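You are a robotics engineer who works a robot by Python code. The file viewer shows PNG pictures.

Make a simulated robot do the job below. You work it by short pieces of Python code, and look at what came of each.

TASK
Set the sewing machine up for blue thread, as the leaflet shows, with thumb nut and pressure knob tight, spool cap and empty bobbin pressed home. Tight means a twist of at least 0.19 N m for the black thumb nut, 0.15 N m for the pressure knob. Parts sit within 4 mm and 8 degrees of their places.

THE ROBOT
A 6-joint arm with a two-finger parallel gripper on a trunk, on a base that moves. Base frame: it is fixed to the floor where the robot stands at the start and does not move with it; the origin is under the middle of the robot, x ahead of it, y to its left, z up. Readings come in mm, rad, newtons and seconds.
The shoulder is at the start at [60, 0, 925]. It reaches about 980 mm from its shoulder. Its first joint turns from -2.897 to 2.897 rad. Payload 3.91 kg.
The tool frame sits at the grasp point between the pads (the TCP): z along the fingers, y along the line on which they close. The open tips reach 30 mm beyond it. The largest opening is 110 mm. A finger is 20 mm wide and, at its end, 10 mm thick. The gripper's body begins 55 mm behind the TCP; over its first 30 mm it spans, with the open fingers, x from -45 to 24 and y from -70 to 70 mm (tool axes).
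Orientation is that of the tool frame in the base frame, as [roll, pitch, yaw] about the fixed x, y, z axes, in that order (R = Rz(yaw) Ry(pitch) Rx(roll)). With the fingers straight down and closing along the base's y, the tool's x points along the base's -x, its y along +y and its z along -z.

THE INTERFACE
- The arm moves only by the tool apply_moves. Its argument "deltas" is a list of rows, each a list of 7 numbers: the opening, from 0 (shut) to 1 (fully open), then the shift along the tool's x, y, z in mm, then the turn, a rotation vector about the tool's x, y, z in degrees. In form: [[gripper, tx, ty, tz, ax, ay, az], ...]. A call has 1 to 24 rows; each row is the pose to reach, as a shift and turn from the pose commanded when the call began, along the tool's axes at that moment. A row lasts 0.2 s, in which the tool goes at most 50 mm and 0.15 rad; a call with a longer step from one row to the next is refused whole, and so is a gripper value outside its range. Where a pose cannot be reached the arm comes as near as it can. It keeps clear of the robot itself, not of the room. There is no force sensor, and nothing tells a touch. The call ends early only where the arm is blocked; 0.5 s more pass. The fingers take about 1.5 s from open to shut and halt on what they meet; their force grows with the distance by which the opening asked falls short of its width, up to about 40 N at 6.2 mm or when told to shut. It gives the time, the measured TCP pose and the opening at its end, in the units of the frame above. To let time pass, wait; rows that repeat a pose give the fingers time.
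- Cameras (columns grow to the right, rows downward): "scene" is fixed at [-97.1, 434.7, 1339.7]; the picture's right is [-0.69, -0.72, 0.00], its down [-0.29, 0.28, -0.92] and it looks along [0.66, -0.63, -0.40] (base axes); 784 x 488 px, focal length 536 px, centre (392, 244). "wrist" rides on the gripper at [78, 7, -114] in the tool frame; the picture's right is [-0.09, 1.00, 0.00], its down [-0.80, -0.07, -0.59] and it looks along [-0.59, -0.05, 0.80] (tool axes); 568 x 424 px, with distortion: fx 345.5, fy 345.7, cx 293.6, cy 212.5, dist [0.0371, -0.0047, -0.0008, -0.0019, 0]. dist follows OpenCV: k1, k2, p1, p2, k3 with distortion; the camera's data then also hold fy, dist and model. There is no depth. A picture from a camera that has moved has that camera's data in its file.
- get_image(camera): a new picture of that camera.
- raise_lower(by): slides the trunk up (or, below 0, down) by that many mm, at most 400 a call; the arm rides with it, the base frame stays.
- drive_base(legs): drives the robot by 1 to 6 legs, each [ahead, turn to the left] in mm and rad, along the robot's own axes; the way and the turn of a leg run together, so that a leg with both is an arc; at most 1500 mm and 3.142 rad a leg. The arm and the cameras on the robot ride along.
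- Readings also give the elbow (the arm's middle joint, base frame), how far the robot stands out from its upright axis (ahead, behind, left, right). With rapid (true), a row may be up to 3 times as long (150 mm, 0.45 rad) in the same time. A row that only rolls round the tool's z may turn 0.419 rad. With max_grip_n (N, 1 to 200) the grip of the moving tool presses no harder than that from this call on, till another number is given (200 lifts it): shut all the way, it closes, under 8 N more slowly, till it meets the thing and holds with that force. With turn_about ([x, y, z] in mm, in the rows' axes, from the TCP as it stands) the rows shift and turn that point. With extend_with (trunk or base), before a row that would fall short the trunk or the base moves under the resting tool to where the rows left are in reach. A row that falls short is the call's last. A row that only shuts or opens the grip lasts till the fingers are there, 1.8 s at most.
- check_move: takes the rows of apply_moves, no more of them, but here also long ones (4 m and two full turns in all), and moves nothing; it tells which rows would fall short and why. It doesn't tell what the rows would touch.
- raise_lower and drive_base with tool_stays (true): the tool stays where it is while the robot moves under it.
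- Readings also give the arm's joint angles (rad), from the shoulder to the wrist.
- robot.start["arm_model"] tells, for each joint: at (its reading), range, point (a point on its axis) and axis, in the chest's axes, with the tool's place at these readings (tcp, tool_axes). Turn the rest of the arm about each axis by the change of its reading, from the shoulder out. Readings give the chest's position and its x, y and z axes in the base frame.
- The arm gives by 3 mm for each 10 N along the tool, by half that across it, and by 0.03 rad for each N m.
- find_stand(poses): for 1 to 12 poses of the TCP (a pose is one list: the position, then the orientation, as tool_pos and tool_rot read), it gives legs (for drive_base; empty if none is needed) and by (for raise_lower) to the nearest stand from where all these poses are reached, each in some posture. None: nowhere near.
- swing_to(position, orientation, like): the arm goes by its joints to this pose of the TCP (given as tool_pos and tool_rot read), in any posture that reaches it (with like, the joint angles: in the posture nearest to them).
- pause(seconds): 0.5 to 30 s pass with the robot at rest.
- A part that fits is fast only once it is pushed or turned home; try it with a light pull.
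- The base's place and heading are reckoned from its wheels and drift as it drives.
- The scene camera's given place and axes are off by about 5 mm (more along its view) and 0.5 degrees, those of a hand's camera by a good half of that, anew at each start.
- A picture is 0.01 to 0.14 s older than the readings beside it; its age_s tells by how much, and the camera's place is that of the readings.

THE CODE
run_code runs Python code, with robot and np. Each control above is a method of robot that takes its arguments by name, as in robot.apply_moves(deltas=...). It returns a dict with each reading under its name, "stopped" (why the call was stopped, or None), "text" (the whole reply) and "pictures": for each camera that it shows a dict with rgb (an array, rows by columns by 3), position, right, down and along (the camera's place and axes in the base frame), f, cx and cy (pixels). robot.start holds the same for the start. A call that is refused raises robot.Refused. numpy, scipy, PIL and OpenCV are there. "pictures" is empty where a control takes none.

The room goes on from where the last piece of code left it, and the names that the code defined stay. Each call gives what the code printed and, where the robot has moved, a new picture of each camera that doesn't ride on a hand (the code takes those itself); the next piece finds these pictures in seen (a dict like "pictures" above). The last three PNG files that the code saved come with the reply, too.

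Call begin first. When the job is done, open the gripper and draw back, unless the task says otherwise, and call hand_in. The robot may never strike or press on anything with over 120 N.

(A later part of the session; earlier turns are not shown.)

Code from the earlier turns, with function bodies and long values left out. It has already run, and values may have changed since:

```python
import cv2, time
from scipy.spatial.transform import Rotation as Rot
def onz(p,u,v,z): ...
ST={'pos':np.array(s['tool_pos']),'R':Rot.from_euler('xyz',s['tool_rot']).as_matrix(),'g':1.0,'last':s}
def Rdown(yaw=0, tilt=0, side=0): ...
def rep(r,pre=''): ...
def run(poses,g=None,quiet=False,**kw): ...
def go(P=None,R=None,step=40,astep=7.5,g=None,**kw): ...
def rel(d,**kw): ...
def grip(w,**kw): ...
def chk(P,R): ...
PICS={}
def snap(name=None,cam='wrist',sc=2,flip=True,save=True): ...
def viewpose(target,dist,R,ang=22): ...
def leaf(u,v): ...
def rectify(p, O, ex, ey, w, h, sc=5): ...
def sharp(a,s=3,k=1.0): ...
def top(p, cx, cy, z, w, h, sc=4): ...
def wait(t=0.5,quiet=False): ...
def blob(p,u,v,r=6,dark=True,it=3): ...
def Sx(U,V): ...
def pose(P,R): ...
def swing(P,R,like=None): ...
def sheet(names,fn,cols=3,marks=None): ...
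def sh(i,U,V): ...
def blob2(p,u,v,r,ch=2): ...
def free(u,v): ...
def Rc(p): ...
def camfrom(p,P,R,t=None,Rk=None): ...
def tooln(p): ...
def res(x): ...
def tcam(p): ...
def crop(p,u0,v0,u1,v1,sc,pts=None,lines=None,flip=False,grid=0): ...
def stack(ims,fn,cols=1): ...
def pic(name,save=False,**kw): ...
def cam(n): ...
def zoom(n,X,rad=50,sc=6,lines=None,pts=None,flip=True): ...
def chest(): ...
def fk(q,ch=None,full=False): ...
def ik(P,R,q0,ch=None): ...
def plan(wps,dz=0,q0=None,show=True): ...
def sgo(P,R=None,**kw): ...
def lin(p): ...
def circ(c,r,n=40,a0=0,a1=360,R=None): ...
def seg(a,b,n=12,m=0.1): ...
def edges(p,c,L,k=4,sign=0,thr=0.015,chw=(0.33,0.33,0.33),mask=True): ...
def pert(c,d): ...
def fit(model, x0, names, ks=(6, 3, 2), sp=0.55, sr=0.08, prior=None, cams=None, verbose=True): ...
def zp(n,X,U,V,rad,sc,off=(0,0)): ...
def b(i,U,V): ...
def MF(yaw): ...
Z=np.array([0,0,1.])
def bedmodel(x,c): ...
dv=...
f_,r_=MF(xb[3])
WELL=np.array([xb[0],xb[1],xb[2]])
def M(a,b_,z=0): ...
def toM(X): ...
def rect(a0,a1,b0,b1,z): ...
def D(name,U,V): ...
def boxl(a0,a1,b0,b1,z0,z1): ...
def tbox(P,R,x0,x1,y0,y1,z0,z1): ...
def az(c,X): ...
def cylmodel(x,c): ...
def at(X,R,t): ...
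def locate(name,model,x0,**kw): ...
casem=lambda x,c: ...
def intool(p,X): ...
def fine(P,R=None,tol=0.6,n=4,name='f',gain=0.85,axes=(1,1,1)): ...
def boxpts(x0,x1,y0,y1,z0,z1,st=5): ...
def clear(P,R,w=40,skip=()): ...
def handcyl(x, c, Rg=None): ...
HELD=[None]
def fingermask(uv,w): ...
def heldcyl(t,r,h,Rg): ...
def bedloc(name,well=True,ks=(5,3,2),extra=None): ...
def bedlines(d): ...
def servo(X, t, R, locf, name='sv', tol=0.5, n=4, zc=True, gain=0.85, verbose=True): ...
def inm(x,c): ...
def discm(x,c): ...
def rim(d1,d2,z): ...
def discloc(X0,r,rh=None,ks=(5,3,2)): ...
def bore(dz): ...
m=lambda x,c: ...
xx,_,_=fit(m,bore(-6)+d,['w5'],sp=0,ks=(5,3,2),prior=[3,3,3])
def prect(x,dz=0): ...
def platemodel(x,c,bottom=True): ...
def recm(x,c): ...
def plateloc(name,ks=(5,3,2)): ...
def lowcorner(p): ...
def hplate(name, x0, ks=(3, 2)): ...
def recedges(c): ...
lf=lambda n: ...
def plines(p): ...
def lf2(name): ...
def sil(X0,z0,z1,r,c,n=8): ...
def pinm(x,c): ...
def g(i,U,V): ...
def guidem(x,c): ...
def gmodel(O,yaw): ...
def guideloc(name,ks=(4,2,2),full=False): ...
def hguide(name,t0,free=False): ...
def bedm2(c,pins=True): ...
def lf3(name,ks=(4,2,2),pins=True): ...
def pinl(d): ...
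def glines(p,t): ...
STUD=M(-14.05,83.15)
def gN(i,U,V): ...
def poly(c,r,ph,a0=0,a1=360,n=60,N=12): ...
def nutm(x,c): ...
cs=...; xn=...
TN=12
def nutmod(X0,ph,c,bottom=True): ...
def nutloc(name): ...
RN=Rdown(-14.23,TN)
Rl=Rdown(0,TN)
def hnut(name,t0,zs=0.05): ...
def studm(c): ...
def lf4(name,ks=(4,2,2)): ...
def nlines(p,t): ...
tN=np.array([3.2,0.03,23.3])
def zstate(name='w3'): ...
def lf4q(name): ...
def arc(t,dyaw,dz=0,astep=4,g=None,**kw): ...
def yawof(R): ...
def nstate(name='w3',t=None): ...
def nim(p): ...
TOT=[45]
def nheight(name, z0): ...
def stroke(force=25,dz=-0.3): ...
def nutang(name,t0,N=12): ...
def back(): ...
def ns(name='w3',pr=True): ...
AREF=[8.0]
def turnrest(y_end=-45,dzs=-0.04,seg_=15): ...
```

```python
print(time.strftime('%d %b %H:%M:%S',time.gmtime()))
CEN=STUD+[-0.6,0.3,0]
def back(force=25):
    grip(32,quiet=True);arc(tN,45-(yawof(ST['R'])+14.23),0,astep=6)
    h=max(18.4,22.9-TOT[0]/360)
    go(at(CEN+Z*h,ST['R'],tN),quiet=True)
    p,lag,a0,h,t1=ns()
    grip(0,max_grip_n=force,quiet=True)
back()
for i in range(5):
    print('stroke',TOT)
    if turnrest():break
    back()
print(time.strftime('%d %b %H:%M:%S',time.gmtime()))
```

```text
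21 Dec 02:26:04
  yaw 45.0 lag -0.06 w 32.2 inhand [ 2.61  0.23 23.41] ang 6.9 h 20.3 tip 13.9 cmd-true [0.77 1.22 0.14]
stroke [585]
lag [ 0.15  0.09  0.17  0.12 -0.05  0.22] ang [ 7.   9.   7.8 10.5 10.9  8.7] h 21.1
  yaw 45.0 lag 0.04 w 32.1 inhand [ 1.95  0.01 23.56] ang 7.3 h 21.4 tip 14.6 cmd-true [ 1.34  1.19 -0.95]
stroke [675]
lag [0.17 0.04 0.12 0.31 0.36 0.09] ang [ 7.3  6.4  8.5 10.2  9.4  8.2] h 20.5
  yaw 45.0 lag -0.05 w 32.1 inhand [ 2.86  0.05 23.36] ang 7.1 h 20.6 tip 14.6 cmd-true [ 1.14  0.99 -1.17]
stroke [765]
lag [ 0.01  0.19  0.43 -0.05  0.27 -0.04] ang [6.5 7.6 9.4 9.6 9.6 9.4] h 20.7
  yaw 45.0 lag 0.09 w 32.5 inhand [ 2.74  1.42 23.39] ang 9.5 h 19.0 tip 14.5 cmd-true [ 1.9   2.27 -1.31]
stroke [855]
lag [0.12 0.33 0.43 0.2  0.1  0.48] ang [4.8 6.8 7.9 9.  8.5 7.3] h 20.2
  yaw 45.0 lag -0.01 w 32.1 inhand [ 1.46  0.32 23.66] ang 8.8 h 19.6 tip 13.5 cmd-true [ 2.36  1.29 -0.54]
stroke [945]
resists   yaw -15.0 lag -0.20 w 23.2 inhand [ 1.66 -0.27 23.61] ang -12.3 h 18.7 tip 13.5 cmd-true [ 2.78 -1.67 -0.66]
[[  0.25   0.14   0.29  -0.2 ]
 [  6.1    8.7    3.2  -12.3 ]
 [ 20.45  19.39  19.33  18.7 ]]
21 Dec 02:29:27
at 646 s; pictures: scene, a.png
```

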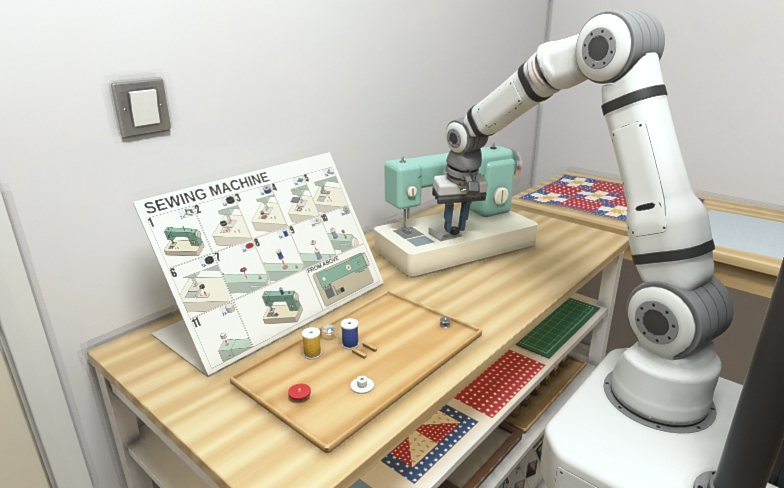

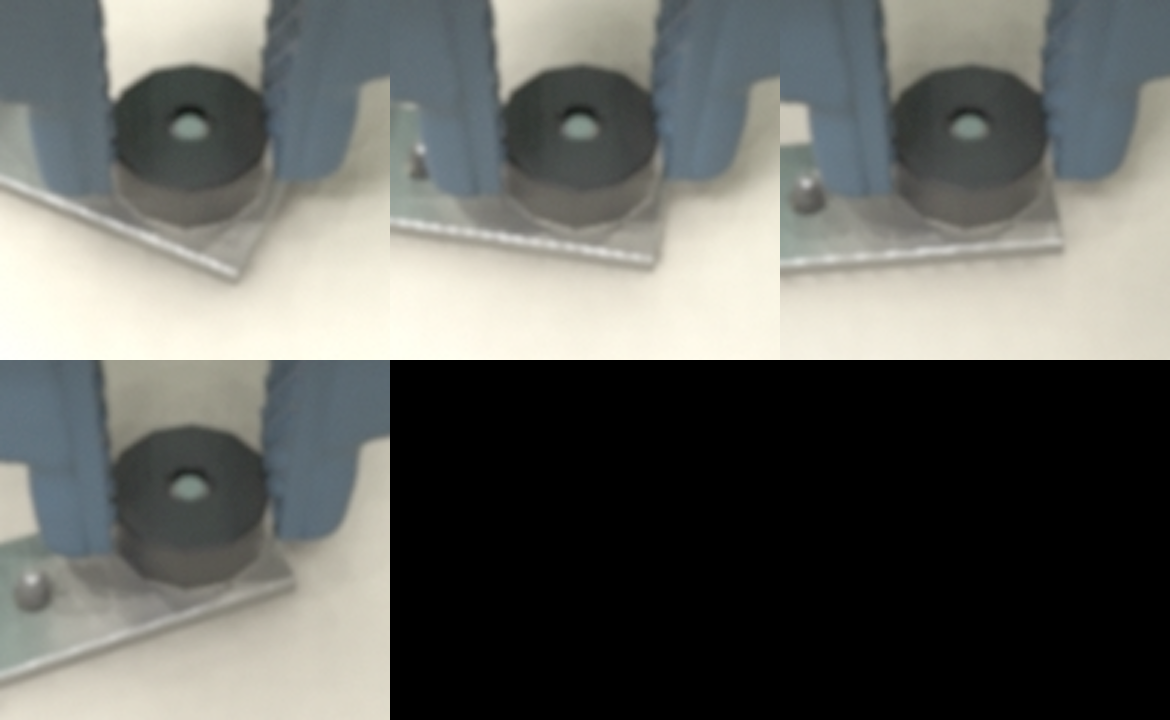

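```python
def bedyaw(name):
    C_=STUD
    def m(x,c):
        Rz=Rot.from_euler('z',x[3],degrees=True).as_matrix()
        return [((L-C_)@Rz.T+C_+x[:3],o) for L,o in bedm2(c,False)]
    x_,_,_=fit(m,[-0.4,0.4,0.2,0],[name],sp=0,ks=(5,2,2),prior=[1.5,1.5,0.3,1],verbose=False)
    return yawof(PICS[name]['tool'][1])-x_[3]+14.23,x_
p=pic('n1');print('loaded',bedyaw('n1'),ST['last']['joint angles'])
grip(32);p,lag,a,h,t1=ns('n2');print('free',bedyaw('n2'),ST['last']['joint angles'])
def nbig(p): return crop(p,235,90,345,195,7).rotate(180).point(lambda v:int(255*(v/255)**0.6))
stack([nbig(PICS['n1']),nbig(PICS['n2'])],'a.png',2)
```

```text
loaded (np.float64(-15.236162875589685), array([-0.6 ,  0.14, -0.12,  0.04])) [0.257, 0.339, 0.0, 1.854, -0.098, 0.757, 0.424]
 t 646.9 pos [ 642.7 -458.4  904.9] dP [-1.81 -1.59  2.76] dR [-0.08  0.27 -0.12] w 32.3 stop None
  yaw -15.0 lag -0.12 w 32.3 inhand [ 4.    2.6  23.13] ang 14.0 h 20.3 tip 14.7 cmd-true [ 1.31  1.34 -1.87]
free (np.float64(-15.250013505763192), array([0.61, 0.23, 0.03, 0.13])) [0.258, 0.339, 0.0, 1.85, -0.106, 0.761, 0.426]
at 647 s; pictures: scene, a.png
```

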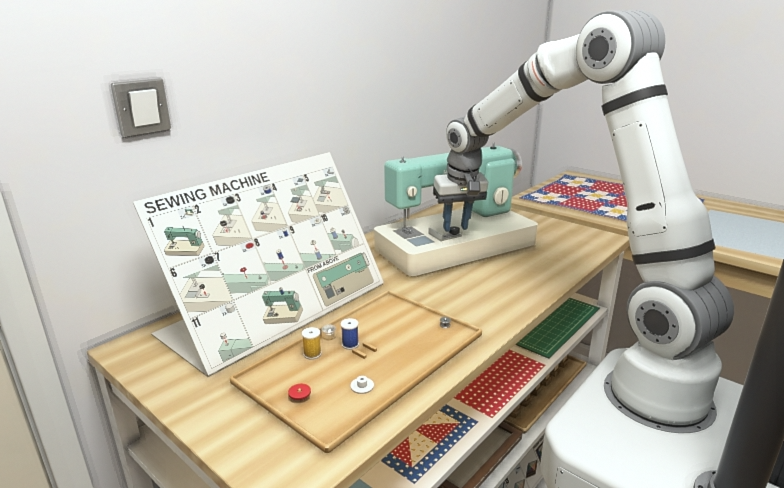

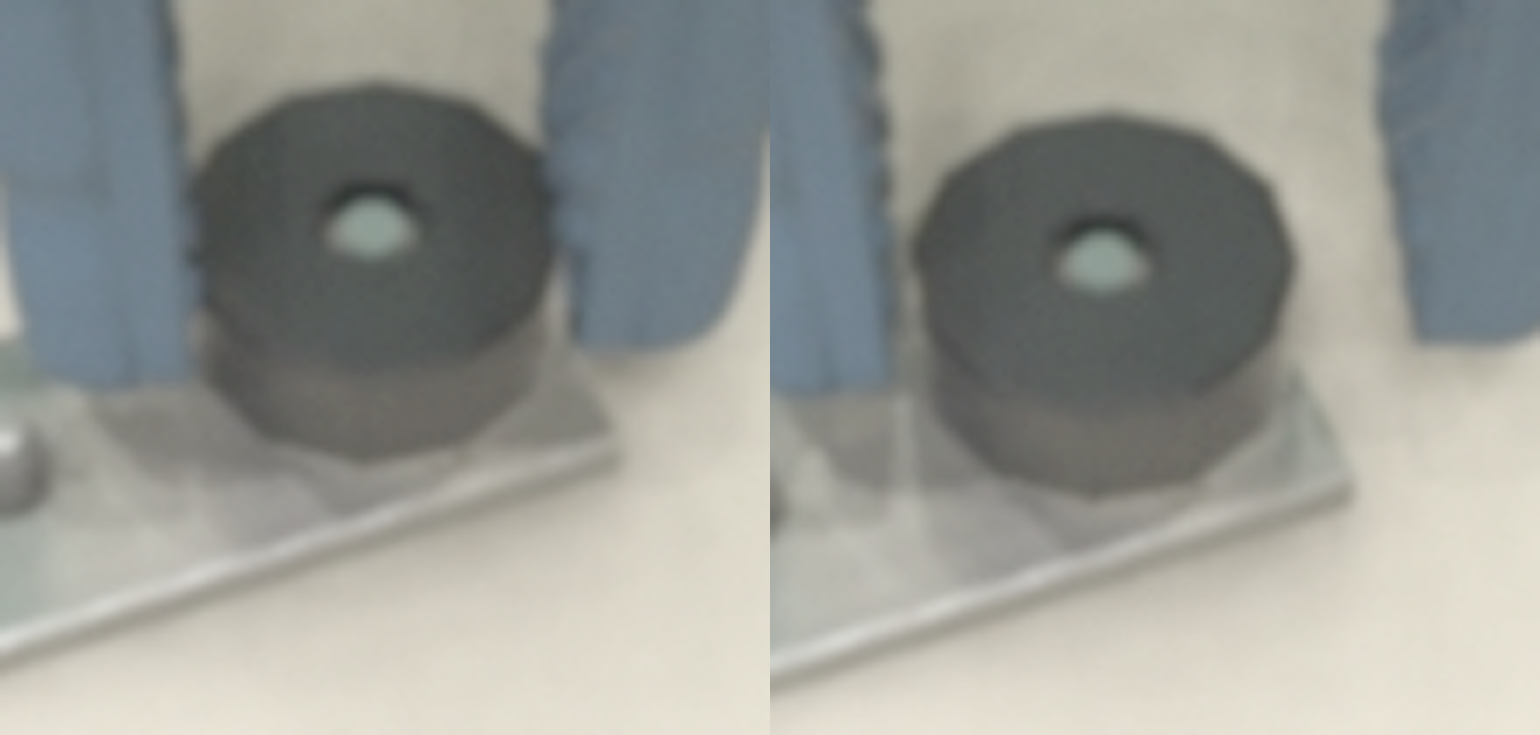

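```python
rel([0,0,25],step=12)
swing(at(CEN+Z*45,RN,tN),RN,like=ST['last']['joint angles'])
grip(60);nm=[]
for yw in (0,45,0,-45):
    arc(tN,yw-(yawof(ST['R'])+14.23),0,astep=6);n='NS%d'%len(nm);p=pic(n);nm.append(n);print(yw,'cmd-true',ST['pos']-p['tool'][0],yawof(p['tool'][1])-yawof(ST['R']))
def nutm2(x,c):
    a=az(c,STUD);X0=x[:3]
    return [(poly(X0,xn[3],x[3],a+100,a+260,50),{}),(poly(X0-Z*10.55,xn[3],x[3],a-55,a+55,30),{'thr':0.004})]+[(L+x[4:7],o) for L,o in bedm2(c,False)]
xx,cs,dv=fit(nutm2,[*(STUD+Z*19.5),-14.23-15+9,0,0,0],nm,ks=(4,2),prior=[2,2,3,20,.01,.01,.01]);print(toM(xx[:3])-toM(STUD),dv[:,:3])
stack([zoom(c,STUD+Z*12,55,5,lines=[poly(xx[:3],xn[3],xx[3],n=361)]) for c in cs],'a.png',2)
```

```text
t 648.3 pos [ 644.  -459.3  928.7] dP [-0.51 -2.49  1.56] dR [-0.23  0.23 -0.15] w 32.3 stop None
swing t 649.2 pos [ 644.6 -457.4  927.7] dP [ 0.25 -0.17  0.68] dR [-0.15  0.24  0.  ] w 32.3 stop None
 t 649.9 pos [ 644.7 -457.5  927.5] dP [ 0.35 -0.27  0.48] dR [-0.15  0.24  0.  ] w 60.2 stop None
Traceback (most recent call last):
  File "code84", line 6, in <module>
    arc(tN,yw-(yawof(ST['R'])+14.23),0,astep=6);n='NS%d'%len(nm);p=pic(n);nm.append(n);print(yw,'cmd-true',ST['pos']-p['tool'][0],yawof(p['tool'][1])-yawof(ST['R']))
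    ~~~^^^^^^^^^^^^^^^^^^^^^^^^^^^^^^^^^^^^^^^^
  File "code77", line 6, in arc
    return run(poses,g,quiet=True,**kw)
  File "code4", line 51, in run
    return r
           ^
UnboundLocalError: cannot access local variable 'r' where it is not associated with a value
at 650 s; pictures: scene
```

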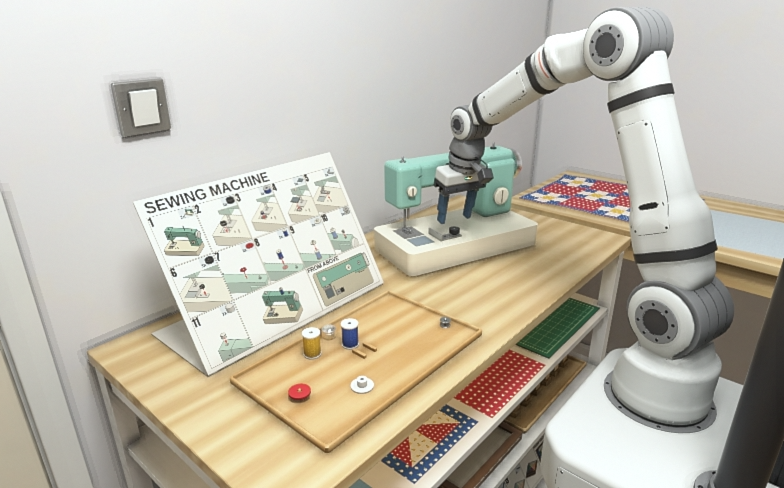

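```python
nm=[]
for yw in (40,0,-40):
    print(clear(at(CEN+Z*45,Rdown(-14.23+yw,TN),tN),Rdown(-14.23+yw,TN),60))
    arc(tN,yw-(yawof(ST['R'])+14.23),0,astep=6);n='NS%d'%len(nm);p=pic(n);nm.append(n);print(yw,'cmd-true',ST['pos']-p['tool'][0],yawof(p['tool'][1])-yawof(ST['R']))
def nutm2(x,c):
    a=az(c,STUD);X0=x[:3]
    return [(poly(X0,xn[3],x[3],a+100,a+260,50),{}),(poly(X0-Z*10.55,xn[3],x[3],a-55,a+55,30),{'thr':0.004})]+[(L,o) for L,o in bedm2(c,False)]
xx,cs,dv=fit(nutm2,[*(STUD+Z*19.5),-14.23-15+9],nm,ks=(4,2),prior=[2,2,3,20]);print(toM(xx[:3])-toM(STUD),dv[:,:3])
stack([zoom(c,STUD+Z*12,55,5,lines=[poly(xx[:3],xn[3],xx[3],n=361)]) for c in cs],'a.png',3)
```

```text
(16.4, 'body', 'arm')
40 cmd-true [-1.18 -0.31 -0.36] -0.03896191205707211
(29.7, 'side', 'lever')
0 cmd-true [ 0.13 -0.17  0.53] 0.2356400817764026
(16.4, 'body', 'arm')
-40 cmd-true [-0.69 -0.49  0.66] 0.23098542215550566
fit [ 647.02 -457.95  878.25  -21.46] sd [0.17 0.1  0.18 0.71] n 394 med 0.13 rms 0.41
[ 0.4  -0.07 19.68] [[-0.39 -0.39 -0.4 ]
 [ 0.44  0.78  0.7 ]
 [ 0.   -0.32  0.51]]
at 657 s; pictures: scene, a.png
```

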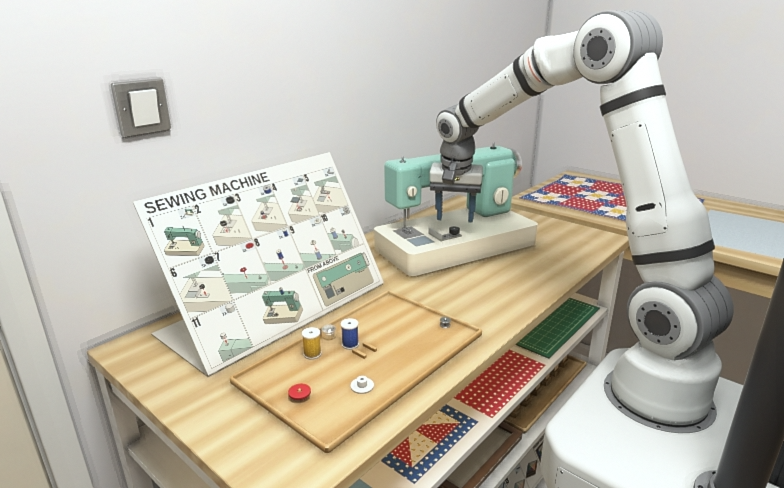

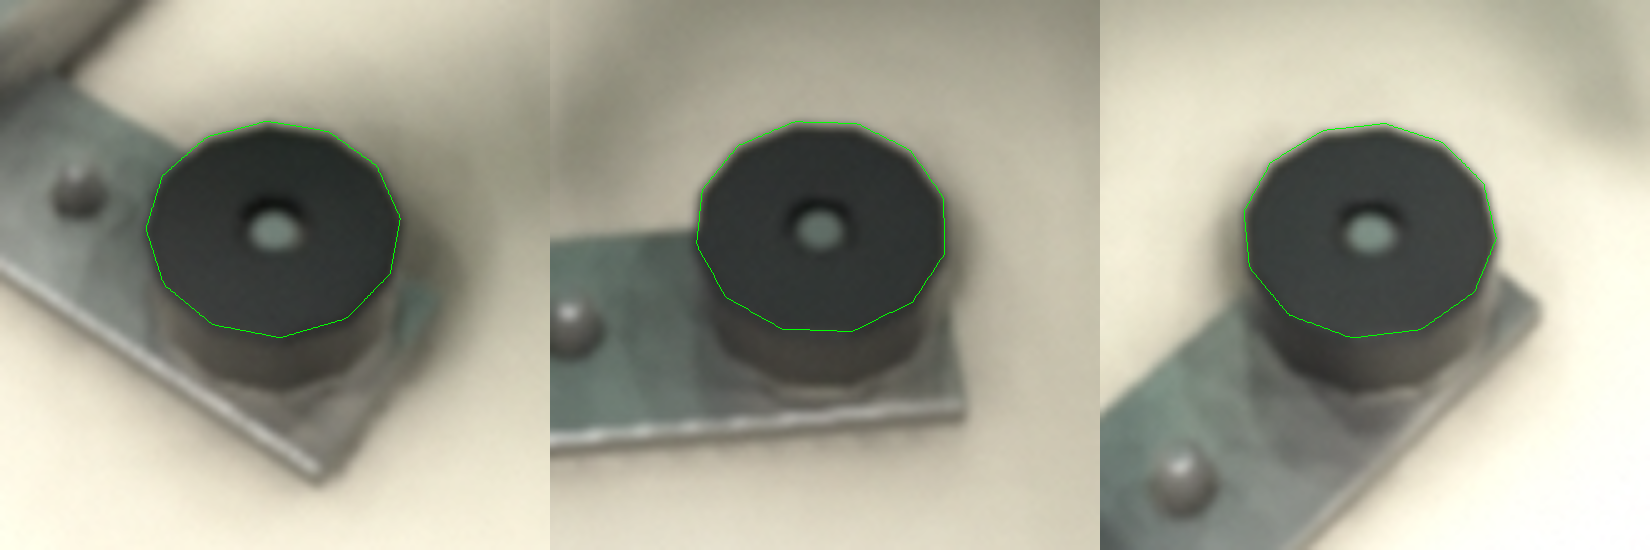

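```python
CEN=np.r_[xx[:2],WELL[2]];TOT[0]=1005;OFF=[np.array([-0.5,-0.3,0.3])]
def hest(): return max(18.3,19.7-(TOT[0]-1005)/360)
def back(force=25,y0=45):
    grip(32,quiet=True)
    y=yawof(ST['R'])+14.23;offs=[]
    for yw in (y0-(y0-y)/2,y0):
        arc(tN,yw-(yawof(ST['R'])+14.23),0,astep=6);p=pic('f');offs.append(ST['pos']-p['tool'][0])
    OFF[0]=0.4*OFF[0]+0.6*np.mean(offs,0)
    go(at(CEN+Z*hest(),ST['R'],tN)+OFF[0],quiet=True,step=8)
    p,lag,a0,h,t1=ns()
    grip(0,max_grip_n=force,quiet=True)
def turnrest(y_end=-45,dzs=-0.04,seg_=15):
    ims=[];log=[];out=False
    while yawof(ST['R'])+14.23>y_end+1:
        arc(tN,-seg_,dzs,astep=4);p,lag,a,h,t1=ns(pr=False);ims.append(nim(p));o=ST['pos']-p['tool'][0]-OFF[0];log.append((lag,a,h,*o))
        if lag>0.6: print('resists',p['line']);out=True;break
        TOT[0]+=seg_
    L=np.array(log);print('lag',L[:,0],'ang',L[:,1],'h %.1f'%L[:,2].mean(),'max side',np.abs(L[:,3:]).max(0));stack(ims,'a.png',3);return out
back()
for i in range(4):
    print('stroke',TOT)
    if turnrest():break
    back()
```

```text
yaw 45.0 lag -0.08 w 31.9 inhand [ 3.01  0.53 23.33] ang 8.8 h 20.2 tip 12.7 cmd-true [-0.06 -0.15 -0.28]
stroke [1005]
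lag [-0.07  0.1   0.   -0.21 -0.29  0.23] ang [ 9.1  6.9  8.2  9.  10.4 10.3] h 20.4 max side [1.08 0.6  1.32]
  yaw 45.0 lag 0.12 w 31.4 inhand [ 2.8   0.4  23.37] ang 9.7 h 18.9 tip 12.4 cmd-true [ 2.   -0.26 -0.28]
stroke [1095]
lag [-0.13  0.37  0.03  0.19 -0.24  0.03] ang [  9.5   7.6  12.1  -8.9 -10.7  -9.2] h 19.2 max side [2.15 1.06 0.5 ]
  yaw 45.0 lag -0.23 w 32.2 inhand [ 3.1   0.33 23.31] ang 12.9 h 19.6 tip 12.3 cmd-true [ 0.83  0.45 -0.84]
stroke [1185]
lag [-0.06 -0.21 -0.06 -0.05 -0.16  0.03] ang [ -9.   10.7  14.7  14.5 -14.6 -11.3] h 19.6 max side [1.13 0.69 0.54]
  yaw 45.0 lag 0.15 w 32.4 inhand [ 2.38  0.65 23.46] ang 13.0 h 20.1 tip 11.8 cmd-true [ 0.74  0.55 -0.96]
stroke [1275]
lag [ 0.07  0.27  0.13 -0.01 -0.14  0.28] ang [  7.9  11.6 -12.2  12.8 -11.8  -8.5] h 18.9 max side [2.1  1.86 0.77]
  yaw 45.0 lag 0.27 w 32.3 inhand [ 4.76  1.19 22.97] ang -14.4 h 18.6 tip 12.6 cmd-true [ 0.88  1.34 -1.76]
at 736 s; pictures: scene, a.png
```

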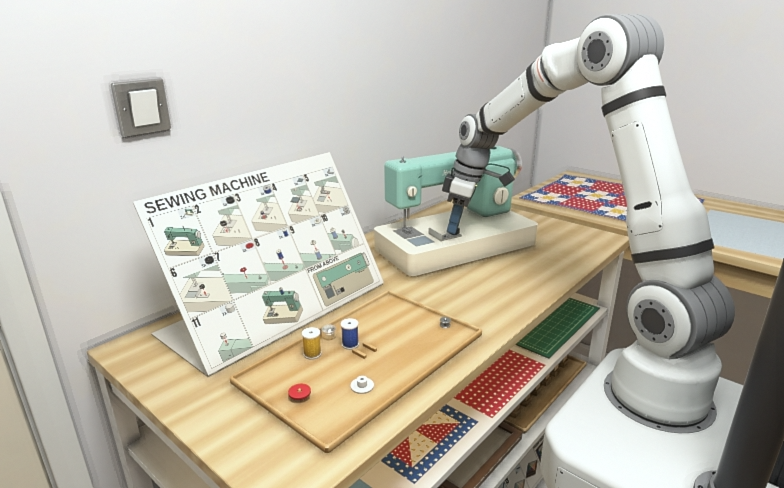

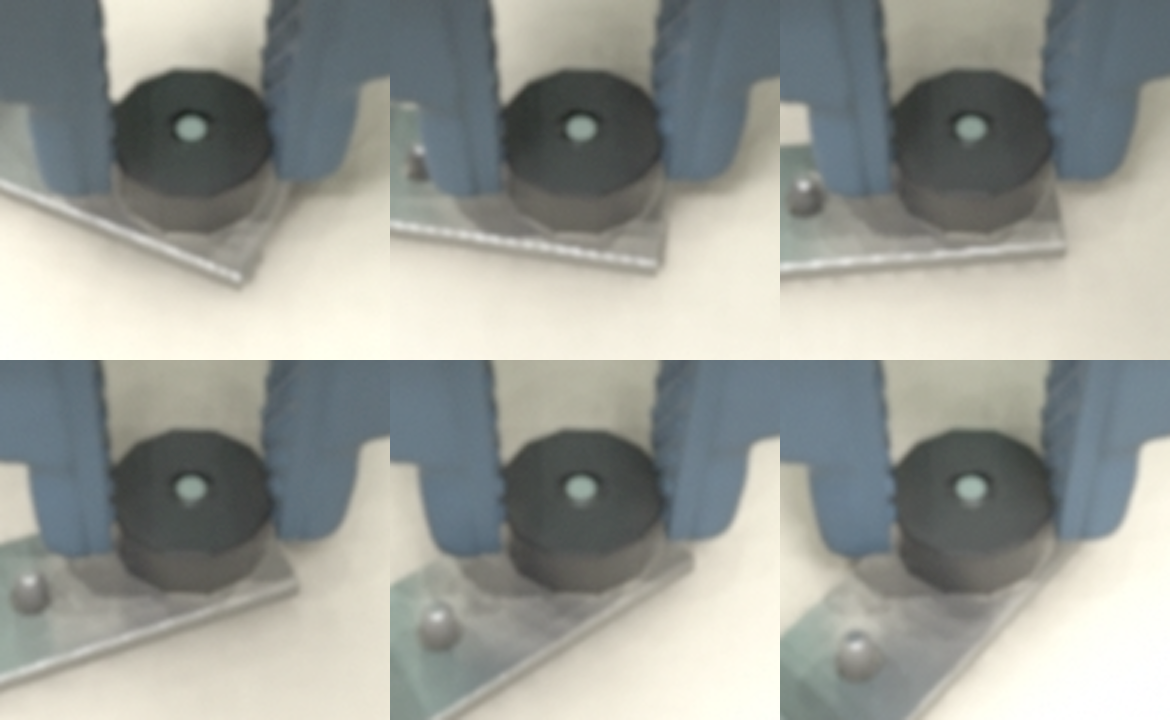

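```python
_na=nutang
def nutang(name,t0,N=12):
    t1,_,_=_na(name,t0)
    cw=camfrom(PICS[name],np.zeros(3),Rl);X0=Rl@t1;a=az(cw,X0);L=circ(X0,12.4,90,a+118,a+242);A=[];B=[]
    for i,uv,N_ in edges(PICS[name],cw,L,k=3):
        W=onz(cw,*uv,L[0,2]);th=np.arctan2(W[1]-X0[1],W[0]-X0[0]);A.append([np.cos(N*th),np.sin(N*th),1,np.cos(th),np.sin(th)]);B.append(np.hypot(*(W-X0)[:2]))
    co=np.linalg.lstsq(np.array(A),np.array(B),rcond=None)[0]
    ang=np.degrees(np.arctan2(co[1],co[0]))/N+15
    return t1,round((ang+15)%30-15,1),round(np.hypot(co[0],co[1]),2)
print([nutang(n,tN)[1:] for n in('p4','w1','sv','n1','n2','w3')])
for i in range(3):
    print('stroke',TOT)
    if turnrest():break
    back()
```

```text
[(np.float64(0.1), np.float64(0.15)), (np.float64(-1.3), np.float64(0.14)), (np.float64(-0.5), np.float64(0.13)), (np.float64(9.2), np.float64(0.14)), (np.float64(8.1), np.float64(0.14)), (np.float64(-7.7), np.float64(0.16))]
stroke [1365]
lag [0.04 0.19 0.29 0.23 0.24 0.31] ang [-9.7 -8.  -7.2 -6.6 -7.7 -7.4] h 19.1 max side [1.12 0.97 0.77]
  yaw 45.0 lag 0.25 w 32.3 inhand [ 3.45  1.15 23.24] ang -7.9 h 19.1 tip 11.7 cmd-true [ 0.62  1.93 -1.35]
stroke [1455]
resists   yaw -30.0 lag 0.62 w 23.2 inhand [ 2.89 -0.15 23.37] ang -6.3 h 17.7 tip 11.7 cmd-true [ 2.02 -1.08 -1.56]
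lag [0.16 0.32 0.35 0.48 0.62] ang [-11.6  -9.6  -7.6  -6.9  -6.3] h 18.2 max side [1.43 1.89 0.96]
at 761 s; pictures: scene, a.png
```

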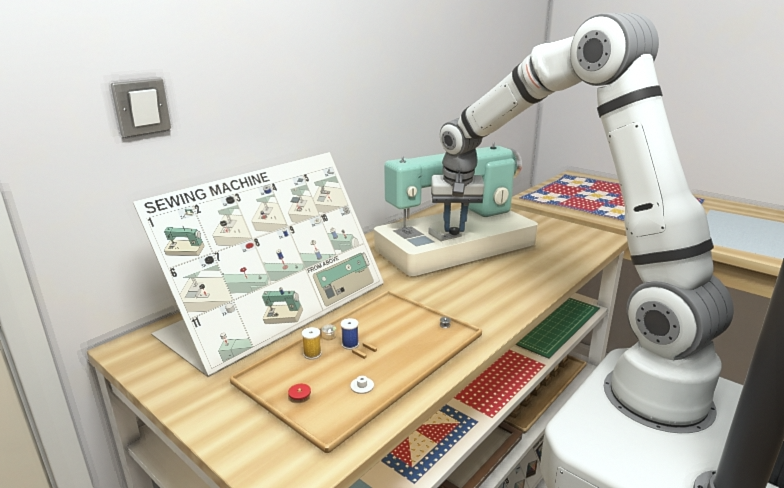

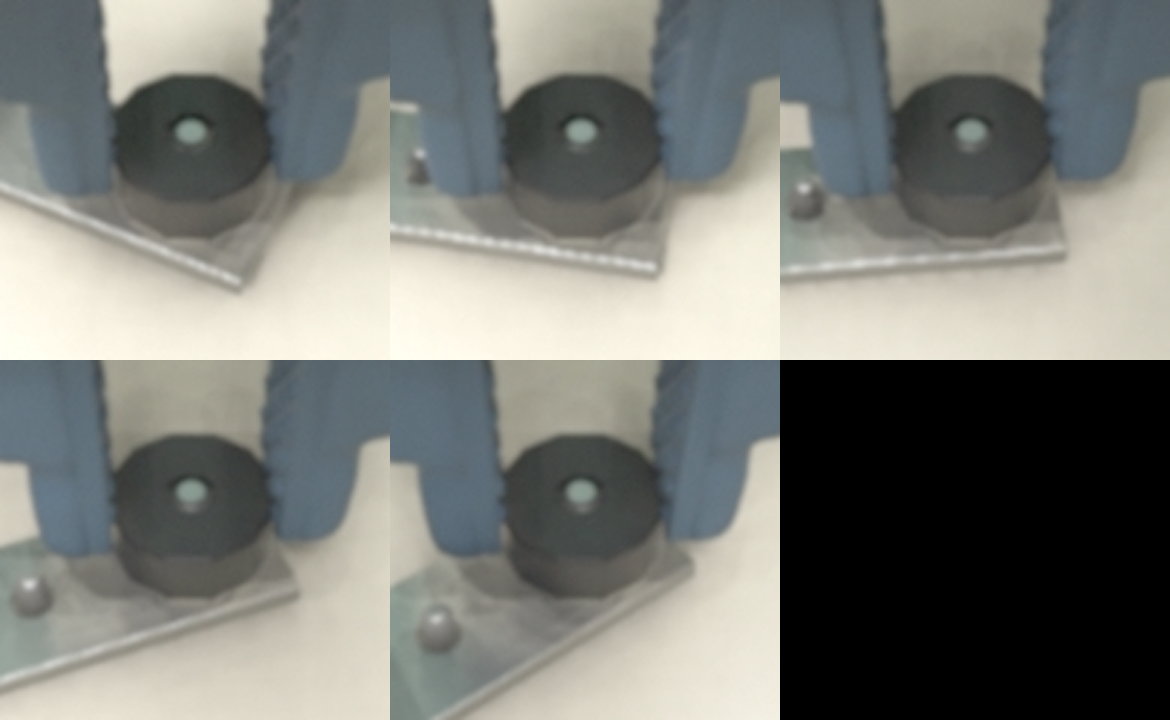

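```python
def tq(name='n1'):
    p=pic(name);y,x_=bedyaw(name);t1,a,_=nutang(name,tN);c=yawof(ST['R'])+14.23
    print('cmd %.1f visual lag %.2f read lag %.2f ang %.1f w %.1f'%(c,y-c,yawof(p['tool'][1])+14.23-c,a,p['w']),'cmd-true',ST['pos']-p['tool'][0],'q7',p['q'][6]);return y-c,a
tq()
for k in range(3):
    arc(tN,-5,0,astep=2.5);l,a=tq()
    if l>1.1:break
grip(32,quiet=True);tq('n2');
```

```text
cmd -30.0 visual lag 0.44 read lag 0.60 ang -6.2 w 23.2 cmd-true [ 1.98 -1.12 -1.56] q7 0.735
cmd -35.0 visual lag 0.38 read lag 0.45 ang -6.0 w 23.2 cmd-true [ 1.78 -0.33 -1.97] q7 0.843
cmd -40.0 visual lag 0.23 read lag 0.31 ang -5.5 w 23.2 cmd-true [ 1.41  0.04 -1.37] q7 0.944
cmd -45.0 visual lag 0.09 read lag 0.09 ang -5.7 w 23.2 cmd-true [ 1.3   0.3  -1.19] q7 1.044
cmd -45.0 visual lag 0.03 read lag 0.02 ang -5.2 w 32.3 cmd-true [ 1.27  1.23 -1.41] q7 1.051
at 766 s; pictures: scene
```

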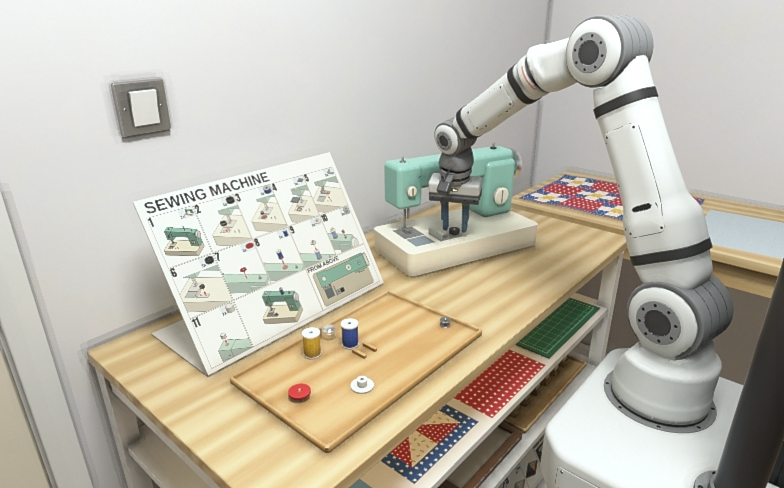

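```python
TOT[0]=1545
def back(force=25,y0=45):
    grip(32,quiet=True)
    y=yawof(ST['R'])+14.23;offs=[]
    for yw in (y0-(y0-y)/2,y0):
        arc(tN,yw-(yawof(ST['R'])+14.23),0,astep=6);p=pic('f');offs.append(ST['pos']-p['tool'][0])
    OFF[0]=0.4*OFF[0]+0.6*np.mean(offs,0)
    go(at(CEN+Z*18.2,ST['R'],tN)+OFF[0],quiet=True,step=8)
    p,lag,a0,h,t1=ns();AREF[0]=a0
    grip(0,max_grip_n=force,quiet=True)
def turnrest(y_end=-45,dzs=0,seg_=15):
    ims=[];log=[];out=False
    while yawof(ST['R'])+14.23>y_end+1:
        arc(tN,-seg_,dzs,astep=4);p,lag,a,h,t1=ns(pr=False);ims.append(nim(p));o=ST['pos']-p['tool'][0]-OFF[0];log.append((lag,a,h,*o))
        slip=(a-AREF[0]+15)%30-15
        if lag>0.95 or abs(slip)>6: print('resists',p['line']);out=True;break
        TOT[0]+=seg_
    L=np.array(log);print('lag',L[:,0],'ang',L[:,1],'h %.1f'%L[:,2].mean(),'max side',np.abs(L[:,3:]).max(0));stack(ims,'a.png',3);return out
for i in range(3):
    back();print('stroke',TOT)
    if turnrest():break
```

```text
yaw 45.0 lag 0.00 w 32.3 inhand [ 3.07  0.94 23.32] ang -6.3 h 18.4 tip 11.1 cmd-true [ 1.52  2.07 -1.48]
stroke [1545]
resists   yaw 0.0 lag 0.48 w 24.9 inhand [ 3.31  0.07 23.26] ang 13.7 h 18.7 tip 11.3 cmd-true [ 1.48  0.4  -1.6 ]
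lag [0.41 0.5  0.48] ang [-9.8 -1.  13.7] h 18.7 max side [1.02 0.83 0.78]
at 778 s; pictures: scene, a.png
```

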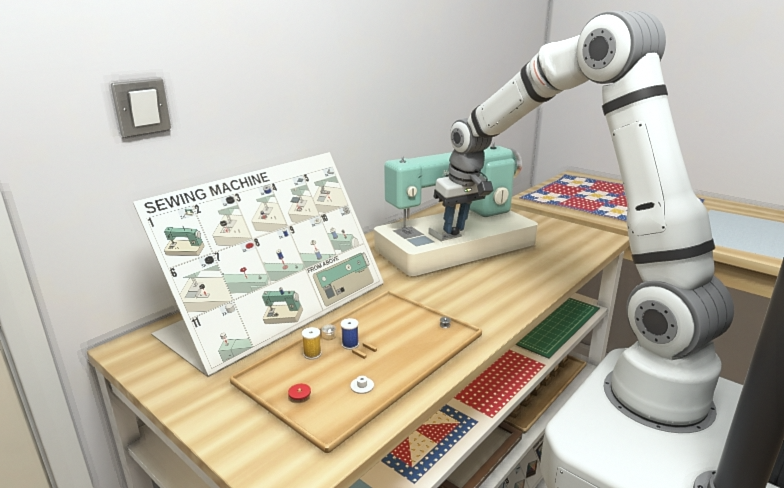

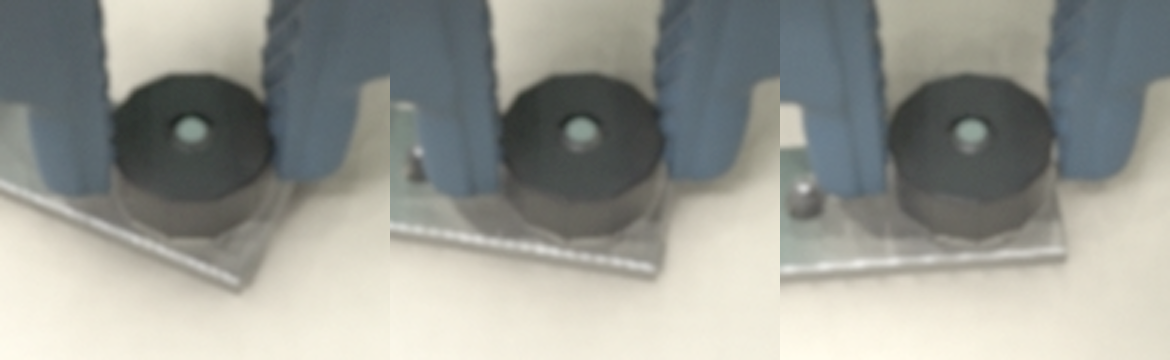

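```python
tq()
for k in range(5):
    arc(tN,-5,0,astep=2.5);l,a=tq()
grip(32,quiet=True);tq('n2');
```

```text
cmd 0.0 visual lag 0.22 read lag 0.48 ang 13.8 w 24.9 cmd-true [ 1.48  0.4  -1.6 ] q7 0.077
cmd -5.0 visual lag 0.12 read lag 0.33 ang -10.8 w 24.9 cmd-true [ 1.52  0.7  -1.4 ] q7 0.192
cmd -10.0 visual lag -0.02 read lag 0.14 ang -5.2 w 24.6 cmd-true [ 2.22  0.76 -1.66] q7 0.309
cmd -15.0 visual lag 0.10 read lag 0.27 ang -0.6 w 24.3 cmd-true [ 1.07  0.86 -1.93] q7 0.41
cmd -20.0 visual lag 0.02 read lag 0.15 ang 3.7 w 23.7 cmd-true [ 1.27  0.74 -1.69] q7 0.525
cmd -25.0 visual lag 0.27 read lag 0.40 ang 9.0 w 23.4 cmd-true [ 1.37  0.27 -1.43] q7 0.634
cmd -25.0 visual lag -0.24 read lag -0.14 ang 9.4 w 32.4 cmd-true [ 0.79  1.71 -2.47] q7 0.644
at 786 s; pictures: scene
```

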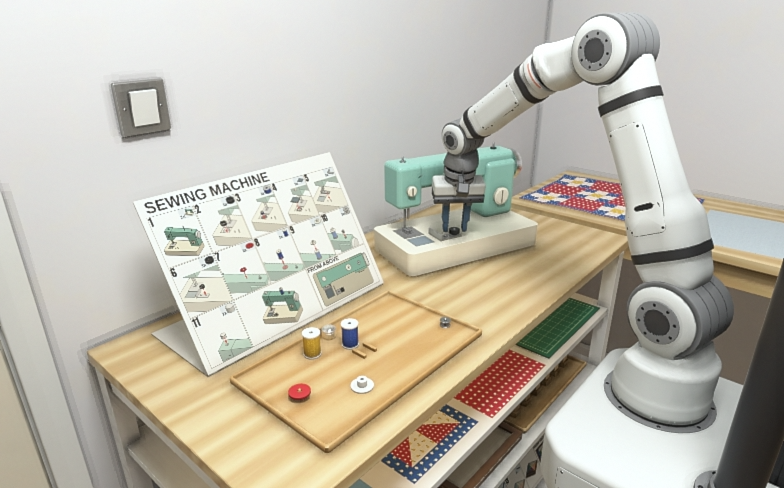

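```python
arc(tN,20,0,astep=5);p,lag,a0,h,t1=ns()
rel(ST['R'][:,1]*t1[1]*0.7,quiet=True);tq()
grip(0,max_grip_n=34,quiet=True);tq()
for k in range(7):
    arc(tN,-5,0,astep=2.5);l,a=tq()
    if l>0.9:break
grip(32,quiet=True);tq('n2');
```

```text
yaw -5.0 lag 0.15 w 32.4 inhand [ 3.08  0.46 23.32] ang -10.2 h 19.1 tip 11.0 cmd-true [ 1.61  1.62 -1.36]
cmd -5.0 visual lag -0.13 read lag 0.14 ang -10.2 w 32.4 cmd-true [ 1.72  1.93 -1.41] q7 0.197
cmd -5.0 visual lag -0.09 read lag 0.09 ang -12.2 w 24.8 cmd-true [ 1.9   1.65 -1.39] q7 0.197
cmd -10.0 visual lag 0.07 read lag 0.28 ang -6.9 w 24.3 cmd-true [ 1.85  1.67 -1.83] q7 0.307
cmd -15.0 visual lag 0.19 read lag 0.37 ang -1.4 w 24.1 cmd-true [ 2.37  0.89 -1.5 ] q7 0.419
cmd -20.0 visual lag 0.08 read lag 0.23 ang 4.2 w 23.7 cmd-true [ 2.49 -0.32 -1.9 ] q7 0.531
cmd -25.0 visual lag 0.25 read lag 0.39 ang 9.3 w 23.2 cmd-true [ 2.24  0.35 -1.93] q7 0.635
cmd -30.0 visual lag 0.72 read lag 0.77 ang 10.5 w 23.4 cmd-true [ 2.52  0.65 -1.54] q7 0.728
cmd -35.0 visual lag 0.63 read lag 0.71 ang 11.4 w 23.2 cmd-true [ 1.93  0.37 -1.27] q7 0.838
cmd -40.0 visual lag 0.58 read lag 0.72 ang 11.5 w 23.2 cmd-true [ 1.81 -0.1  -1.12] q7 0.946
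cmd -40.0 visual lag -0.06 read lag 0.03 ang 10.9 w 32.1 cmd-true [ 1.78  2.39 -1.74] q7 0.953
at 800 s; pictures: scene
```

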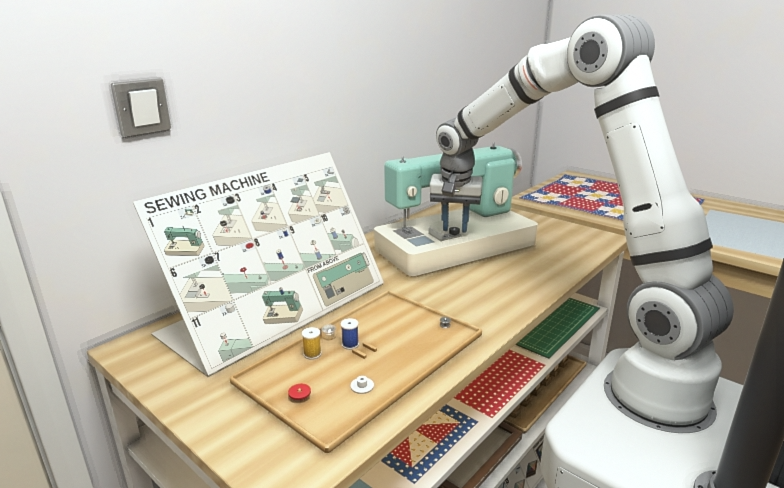

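```python
arc(tN,50,0,astep=6);arc(tN,-4.5,0,astep=2)
for i in range(3):
    p,lag,a0,h,t1=ns()
    if abs(t1[1])<0.25:break
    rel(ST['R'][:,1]*t1[1]*0.8,quiet=True)
arc(tN,-0.5,0)
def tq(name='n1'):
    p=pic(name);y,x_=bedyaw(name);t1,a,_=nutang(name,tN);c=yawof(ST['R'])+14.23
    Pt=p['tool'][0]-x_[:3]
    print('cmd %.2f visual lag %.2f read lag %.2f ang %.1f w %.1f'%(c,y-c,yawof(p['tool'][1])+14.23-c,a,p['w']),'cmd-true',ST['pos']-Pt,'q',p['q'][0],p['q'][4],p['q'][6]);return y-c,a
tq();grip(0,max_grip_n=40,quiet=True);tq()
for k in range(8):
    arc(tN,-0.4,0);l,a=tq()
grip(32,quiet=True);tq('n2');
```

```text
yaw 5.5 lag 0.16 w 32.1 inhand [ 3.79  0.63 23.16] ang -5.0 h 18.1 tip 11.1 cmd-true [ 1.59  0.97 -1.43]
  yaw 5.5 lag 0.16 w 32.1 inhand [ 3.82  0.64 23.16] ang -4.9 h 18.0 tip 11.1 cmd-true [ 1.67  1.47 -1.43]
  yaw 5.5 lag 0.07 w 32.1 inhand [ 3.48 -0.81 23.23] ang -4.3 h 18.7 tip 11.7 cmd-true [ 2.07  1.65 -2.02]
cmd 5.00 visual lag -0.04 read lag 0.11 ang -4.5 w 32.1 cmd-true [ 1.23  1.96 -0.91] q 0.286 0.005 -0.03
cmd 5.00 visual lag 0.07 read lag 0.33 ang -5.3 w 23.2 cmd-true [ 1.65  1.38 -1.81] q 0.288 0.01 -0.037
cmd 4.60 visual lag 0.24 read lag 0.52 ang -5.9 w 23.2 cmd-true [ 1.7   1.44 -1.92] q 0.286 0.007 -0.03
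cmd 4.20 visual lag 0.31 read lag 0.54 ang -5.4 w 23.2 cmd-true [ 1.69  1.4  -1.91] q 0.286 0.003 -0.019
cmd 3.80 visual lag 0.46 read lag 0.71 ang -5.2 w 23.2 cmd-true [ 1.78  1.34 -2.03] q 0.284 -0.002 -0.01
cmd 3.40 visual lag 0.15 read lag 0.41 ang -5.1 w 23.3 cmd-true [ 1.75  1.31 -1.78] q 0.284 -0.003 0.002
cmd 3.00 visual lag 0.26 read lag 0.53 ang -5.8 w 23.3 cmd-true [ 1.76  1.24 -1.73] q 0.283 -0.009 0.012
cmd 2.60 visual lag 0.48 read lag 0.67 ang -5.7 w 23.3 cmd-true [ 1.68  1.22 -1.89] q 0.281 -0.014 0.021
cmd 2.20 visual lag 0.23 read lag 0.55 ang -5.3 w 23.3 cmd-true [ 1.65  1.35 -1.72] q 0.283 -0.009 0.026
cmd 1.80 visual lag 0.40 read lag 0.60 ang -5.8 w 23.3 cmd-true [ 1.54  1.29 -1.77] q 0.281 -0.014 0.037
cmd 1.80 visual lag -0.16 read lag 0.11 ang -4.0 w 32.3 cmd-true [ 2.03  1.83 -0.86] q 0.281 -0.017 0.049
at 815 s; pictures: scene
```

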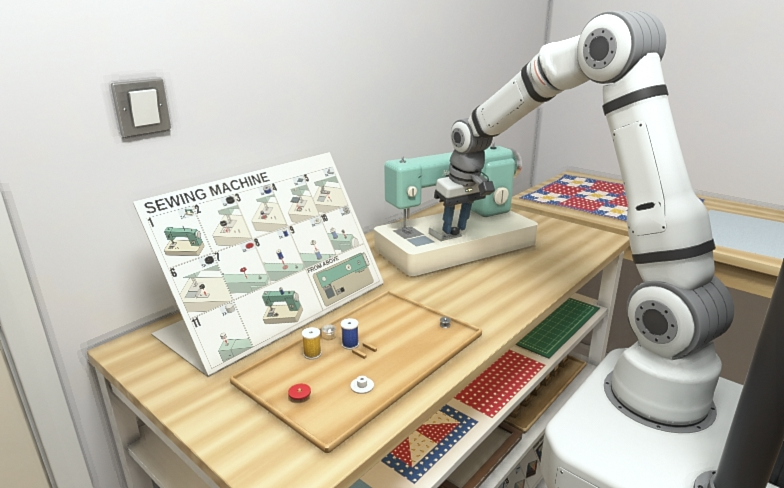

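```python
grip(0,max_grip_n=40,quiet=True);l,a0=tq()
for k in range(10):
    arc(tN,-4,0,astep=2);l,a=tq()
    if abs((a-a0+15)%30-15)>5 or l>1.3:break
grip(32,quiet=True);tq('n2');
```

```text
cmd 1.80 visual lag -0.03 read lag 0.30 ang -6.3 w 23.3 cmd-true [ 1.94  1.24 -0.95] q 0.281 -0.016 0.045
cmd -2.20 visual lag 0.51 read lag 0.70 ang -5.3 w 23.4 cmd-true [ 1.88  1.26 -0.8 ] q 0.276 -0.035 0.126
cmd -6.20 visual lag 0.44 read lag 0.61 ang -4.9 w 23.1 cmd-true [ 2.08  1.25 -1.07] q 0.269 -0.058 0.218
cmd -10.20 visual lag 0.39 read lag 0.53 ang -4.8 w 23.4 cmd-true [ 1.78  1.3  -0.88] q 0.262 -0.082 0.312
cmd -14.20 visual lag 0.42 read lag 0.59 ang -4.3 w 23.3 cmd-true [ 1.88  1.27 -1.  ] q 0.257 -0.101 0.398
cmd -18.20 visual lag 0.48 read lag 0.64 ang -4.4 w 23.3 cmd-true [ 1.82  1.26 -1.13] q 0.251 -0.119 0.485
cmd -22.20 visual lag 0.48 read lag 0.59 ang -4.7 w 23.3 cmd-true [ 1.87  1.16 -1.15] q 0.244 -0.143 0.578
cmd -26.20 visual lag 0.71 read lag 0.87 ang -5.3 w 23.3 cmd-true [ 1.86  1.19 -1.07] q 0.241 -0.157 0.654
cmd -30.20 visual lag 0.64 read lag 0.67 ang -5.3 w 23.3 cmd-true [ 1.63  1.34 -1.26] q 0.237 -0.168 0.737
cmd -34.20 visual lag 0.58 read lag 0.60 ang -4.6 w 23.3 cmd-true [ 1.77  1.13 -1.37] q 0.229 -0.194 0.831
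cmd -38.20 visual lag 0.60 read lag 0.61 ang -3.8 w 23.4 cmd-true [ 1.56  1.3  -1.02] q 0.225 -0.202 0.908
cmd -38.20 visual lag -0.00 read lag 0.08 ang -3.2 w 32.2 cmd-true [ 2.23  1.97 -0.87] q 0.225 -0.204 0.92
at 829 s; pictures: scene
```

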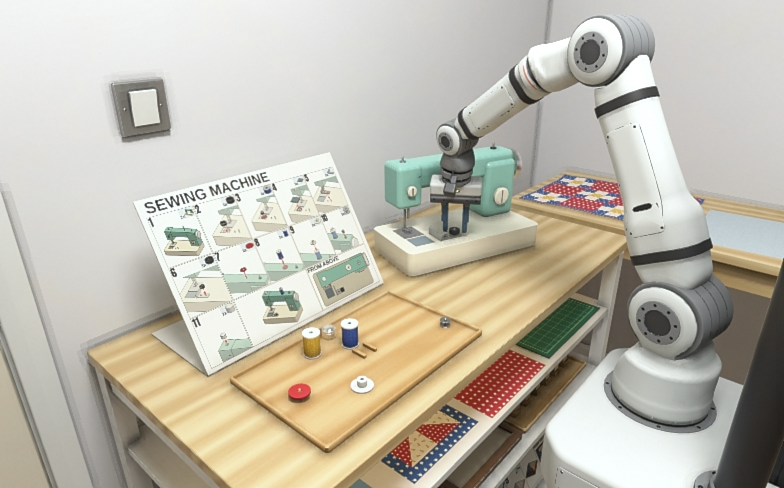

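```python
arc(tN,38,0,astep=6);rel([0,0,25],step=12);sgo(ST['pos']-f_*70+Z*30);grip(110)
sgo([520,-420,1050],Rdown(-14,10))
cp,ca=chest()
for dz in (100,140):
    print(dz)
    for nm_,P,R in [('felt',[480,85,840],Rdown(0,0)),('spool',[528,-52,865],Rdown(0,0)),('ebob',[456,-220,840],Rdown(0,0)),('knob',[565,-50,850],Rdown(90,0)),('spin',M(82,181,340),Rdown(-14,0)),('spin2',M(82,181,290),Rdown(-14,0)),('wind',M(82,257,250),Rdown(-14,0)),('kstud',M(82,0,260),Rdown(-14,0))]:
        q,e_=ik(np.array(P,float),R,[0,0.3,0,2,0,0.8,0.3],(cp+[0,0,dz],ca));print('  ',nm_,q,round(e_,4))
```

```text
t 831.9 pos [ 643.6 -458.4  925.8] dP [-2.87 -2.74  1.81] dR [-0.04 -0.02 -0.16] w 32.2 stop None
 t 832.8 pos [ 574.5 -441.3  957.2] dP [-4.12 -2.84  3.21] dR [ 0.02 -0.28 -0.08] w 32.2 stop None
 t 834.1 pos [ 574.3 -441.5  956.7] dP [-4.32 -3.04  2.71] dR [ 0.05 -0.16 -0.08] w 110.0 stop None
 t 835.3 pos [ 516.  -422.2 1053.2] dP [-4.  -2.2  3.2] dR [-0.27 -0.02  0.11] w 110.0 stop None
100
   felt [-0.79  0.74  0.    1.67 -0.    0.73  0.89] 0.0
   spool [-0.54  0.58  0.    1.89 -0.    0.67  0.65] 0.0
   ebob [-0.29  0.41  0.    2.36 -0.    0.37  0.4 ] 0.0
   knob [-0.51  0.67  0.    1.78 -0.    0.69 -0.96] 0.0
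   spin [ 0.45  0.65  0.    0.8   0.    1.69 -0.1 ] 0.0
   spin2 [ 0.45  0.62  0.    0.99  0.    1.54 -0.1 ] 0.0
   wind [ 0.57  0.65  0.    1.03  0.    1.46 -0.22] 0.0001
   kstud [0.17 0.64 0.   1.03 0.   1.47 0.18] 0.0
140
   felt [-0.79  0.81  0.    1.67 -0.    0.66  0.89] 0.0
   spool [-0.54  0.66  0.    1.9  -0.    0.59  0.65] 0.0
   ebob [-0.29  0.52  0.    2.36 -0.    0.26  0.4 ] 0.0
   knob [-0.51  0.74  0.    1.79 -0.    0.62 -0.96] 0.0
   spin [ 0.45  0.62  0.    0.96  0.    1.57 -0.1 ] 0.0001
   spin2 [ 0.45  0.62  0.    1.1   0.    1.43 -0.1 ] 0.0
   wind [ 0.57  0.66  0.    1.12  0.    1.35 -0.22] 0.0
   kstud [0.17 0.65 0.   1.13 0.   1.37 0.18] 0.0
at 835 s; pictures: scene
```

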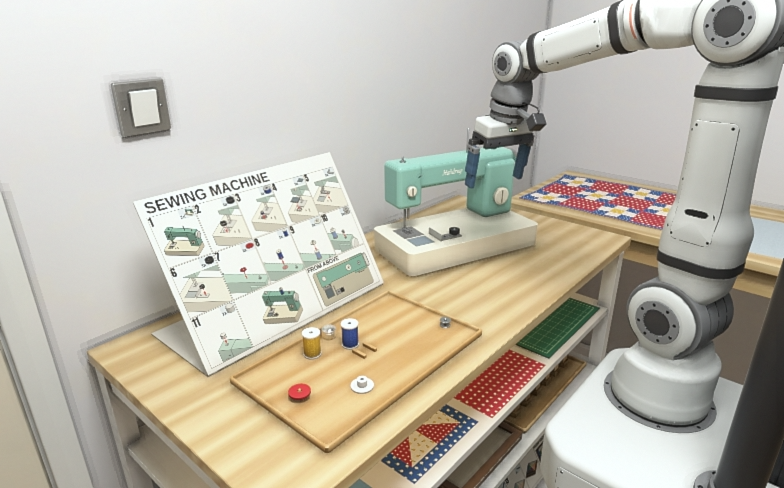

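```python
r=robot.raise_lower(by=120);ST['last']=r;wait(1)
swing([560,-480,1180],Rdown(-14,20),like=ST['last']['joint angles'])
SP0=M(82,181,200);nm=[]
for i,(yw,tl,d_,X) in enumerate([(-14,30,250,M(82,205,195)),(-14,10,260,M(82,205,200)),(35,25,255,M(82,200,200)),(75,18,265,M(82,200,200)),(-65,25,255,M(82,205,200)),(-104,18,265,M(82,205,200))]):
    R=Rdown(yw,tl);P=viewpose(X,d_,R,ang=17);c_=clear(P,R,110);print(P,c_)
    assert c_[0]>25
    sgo(P,R,quiet=True);n='S%d'%i;pic(n);nm.append(n)
SN=nm
stack([zoom(n,M(82,205,190),110,3) for n in nm],'a.png',3)
```

```text
wait t 838.3 pos [ 516.  -421.2 1172.1] dP [ -4.   -1.2 122.1] dR [-0.27 -0.02  0.11] w 110.0 stop None
swing t 839.3 pos [ 560.1 -480.2 1179.5] dP [ 0.1 -0.2 -0.5] dR [0.15 0.03 0.15] w 110.0 stop None
[ 653.34 -585.05 1164.34] (70.2, 'fing', 'spin')
[ 689.18 -593.68 1191.51] (81.3, 'fing', 'spin')
[ 668.23 -623.95 1177.72] (89.4, 'fing', 'spin')
[ 699.06 -635.68 1191.33] (101.6, 'fing', 'spin')
[ 688.49 -552.46 1177.72] (75.0, 'fing', 'spin')
[ 721.   -558.55 1191.33] (89.9, 'fing', 'spin')
at 854 s; pictures: scene, a.png
```

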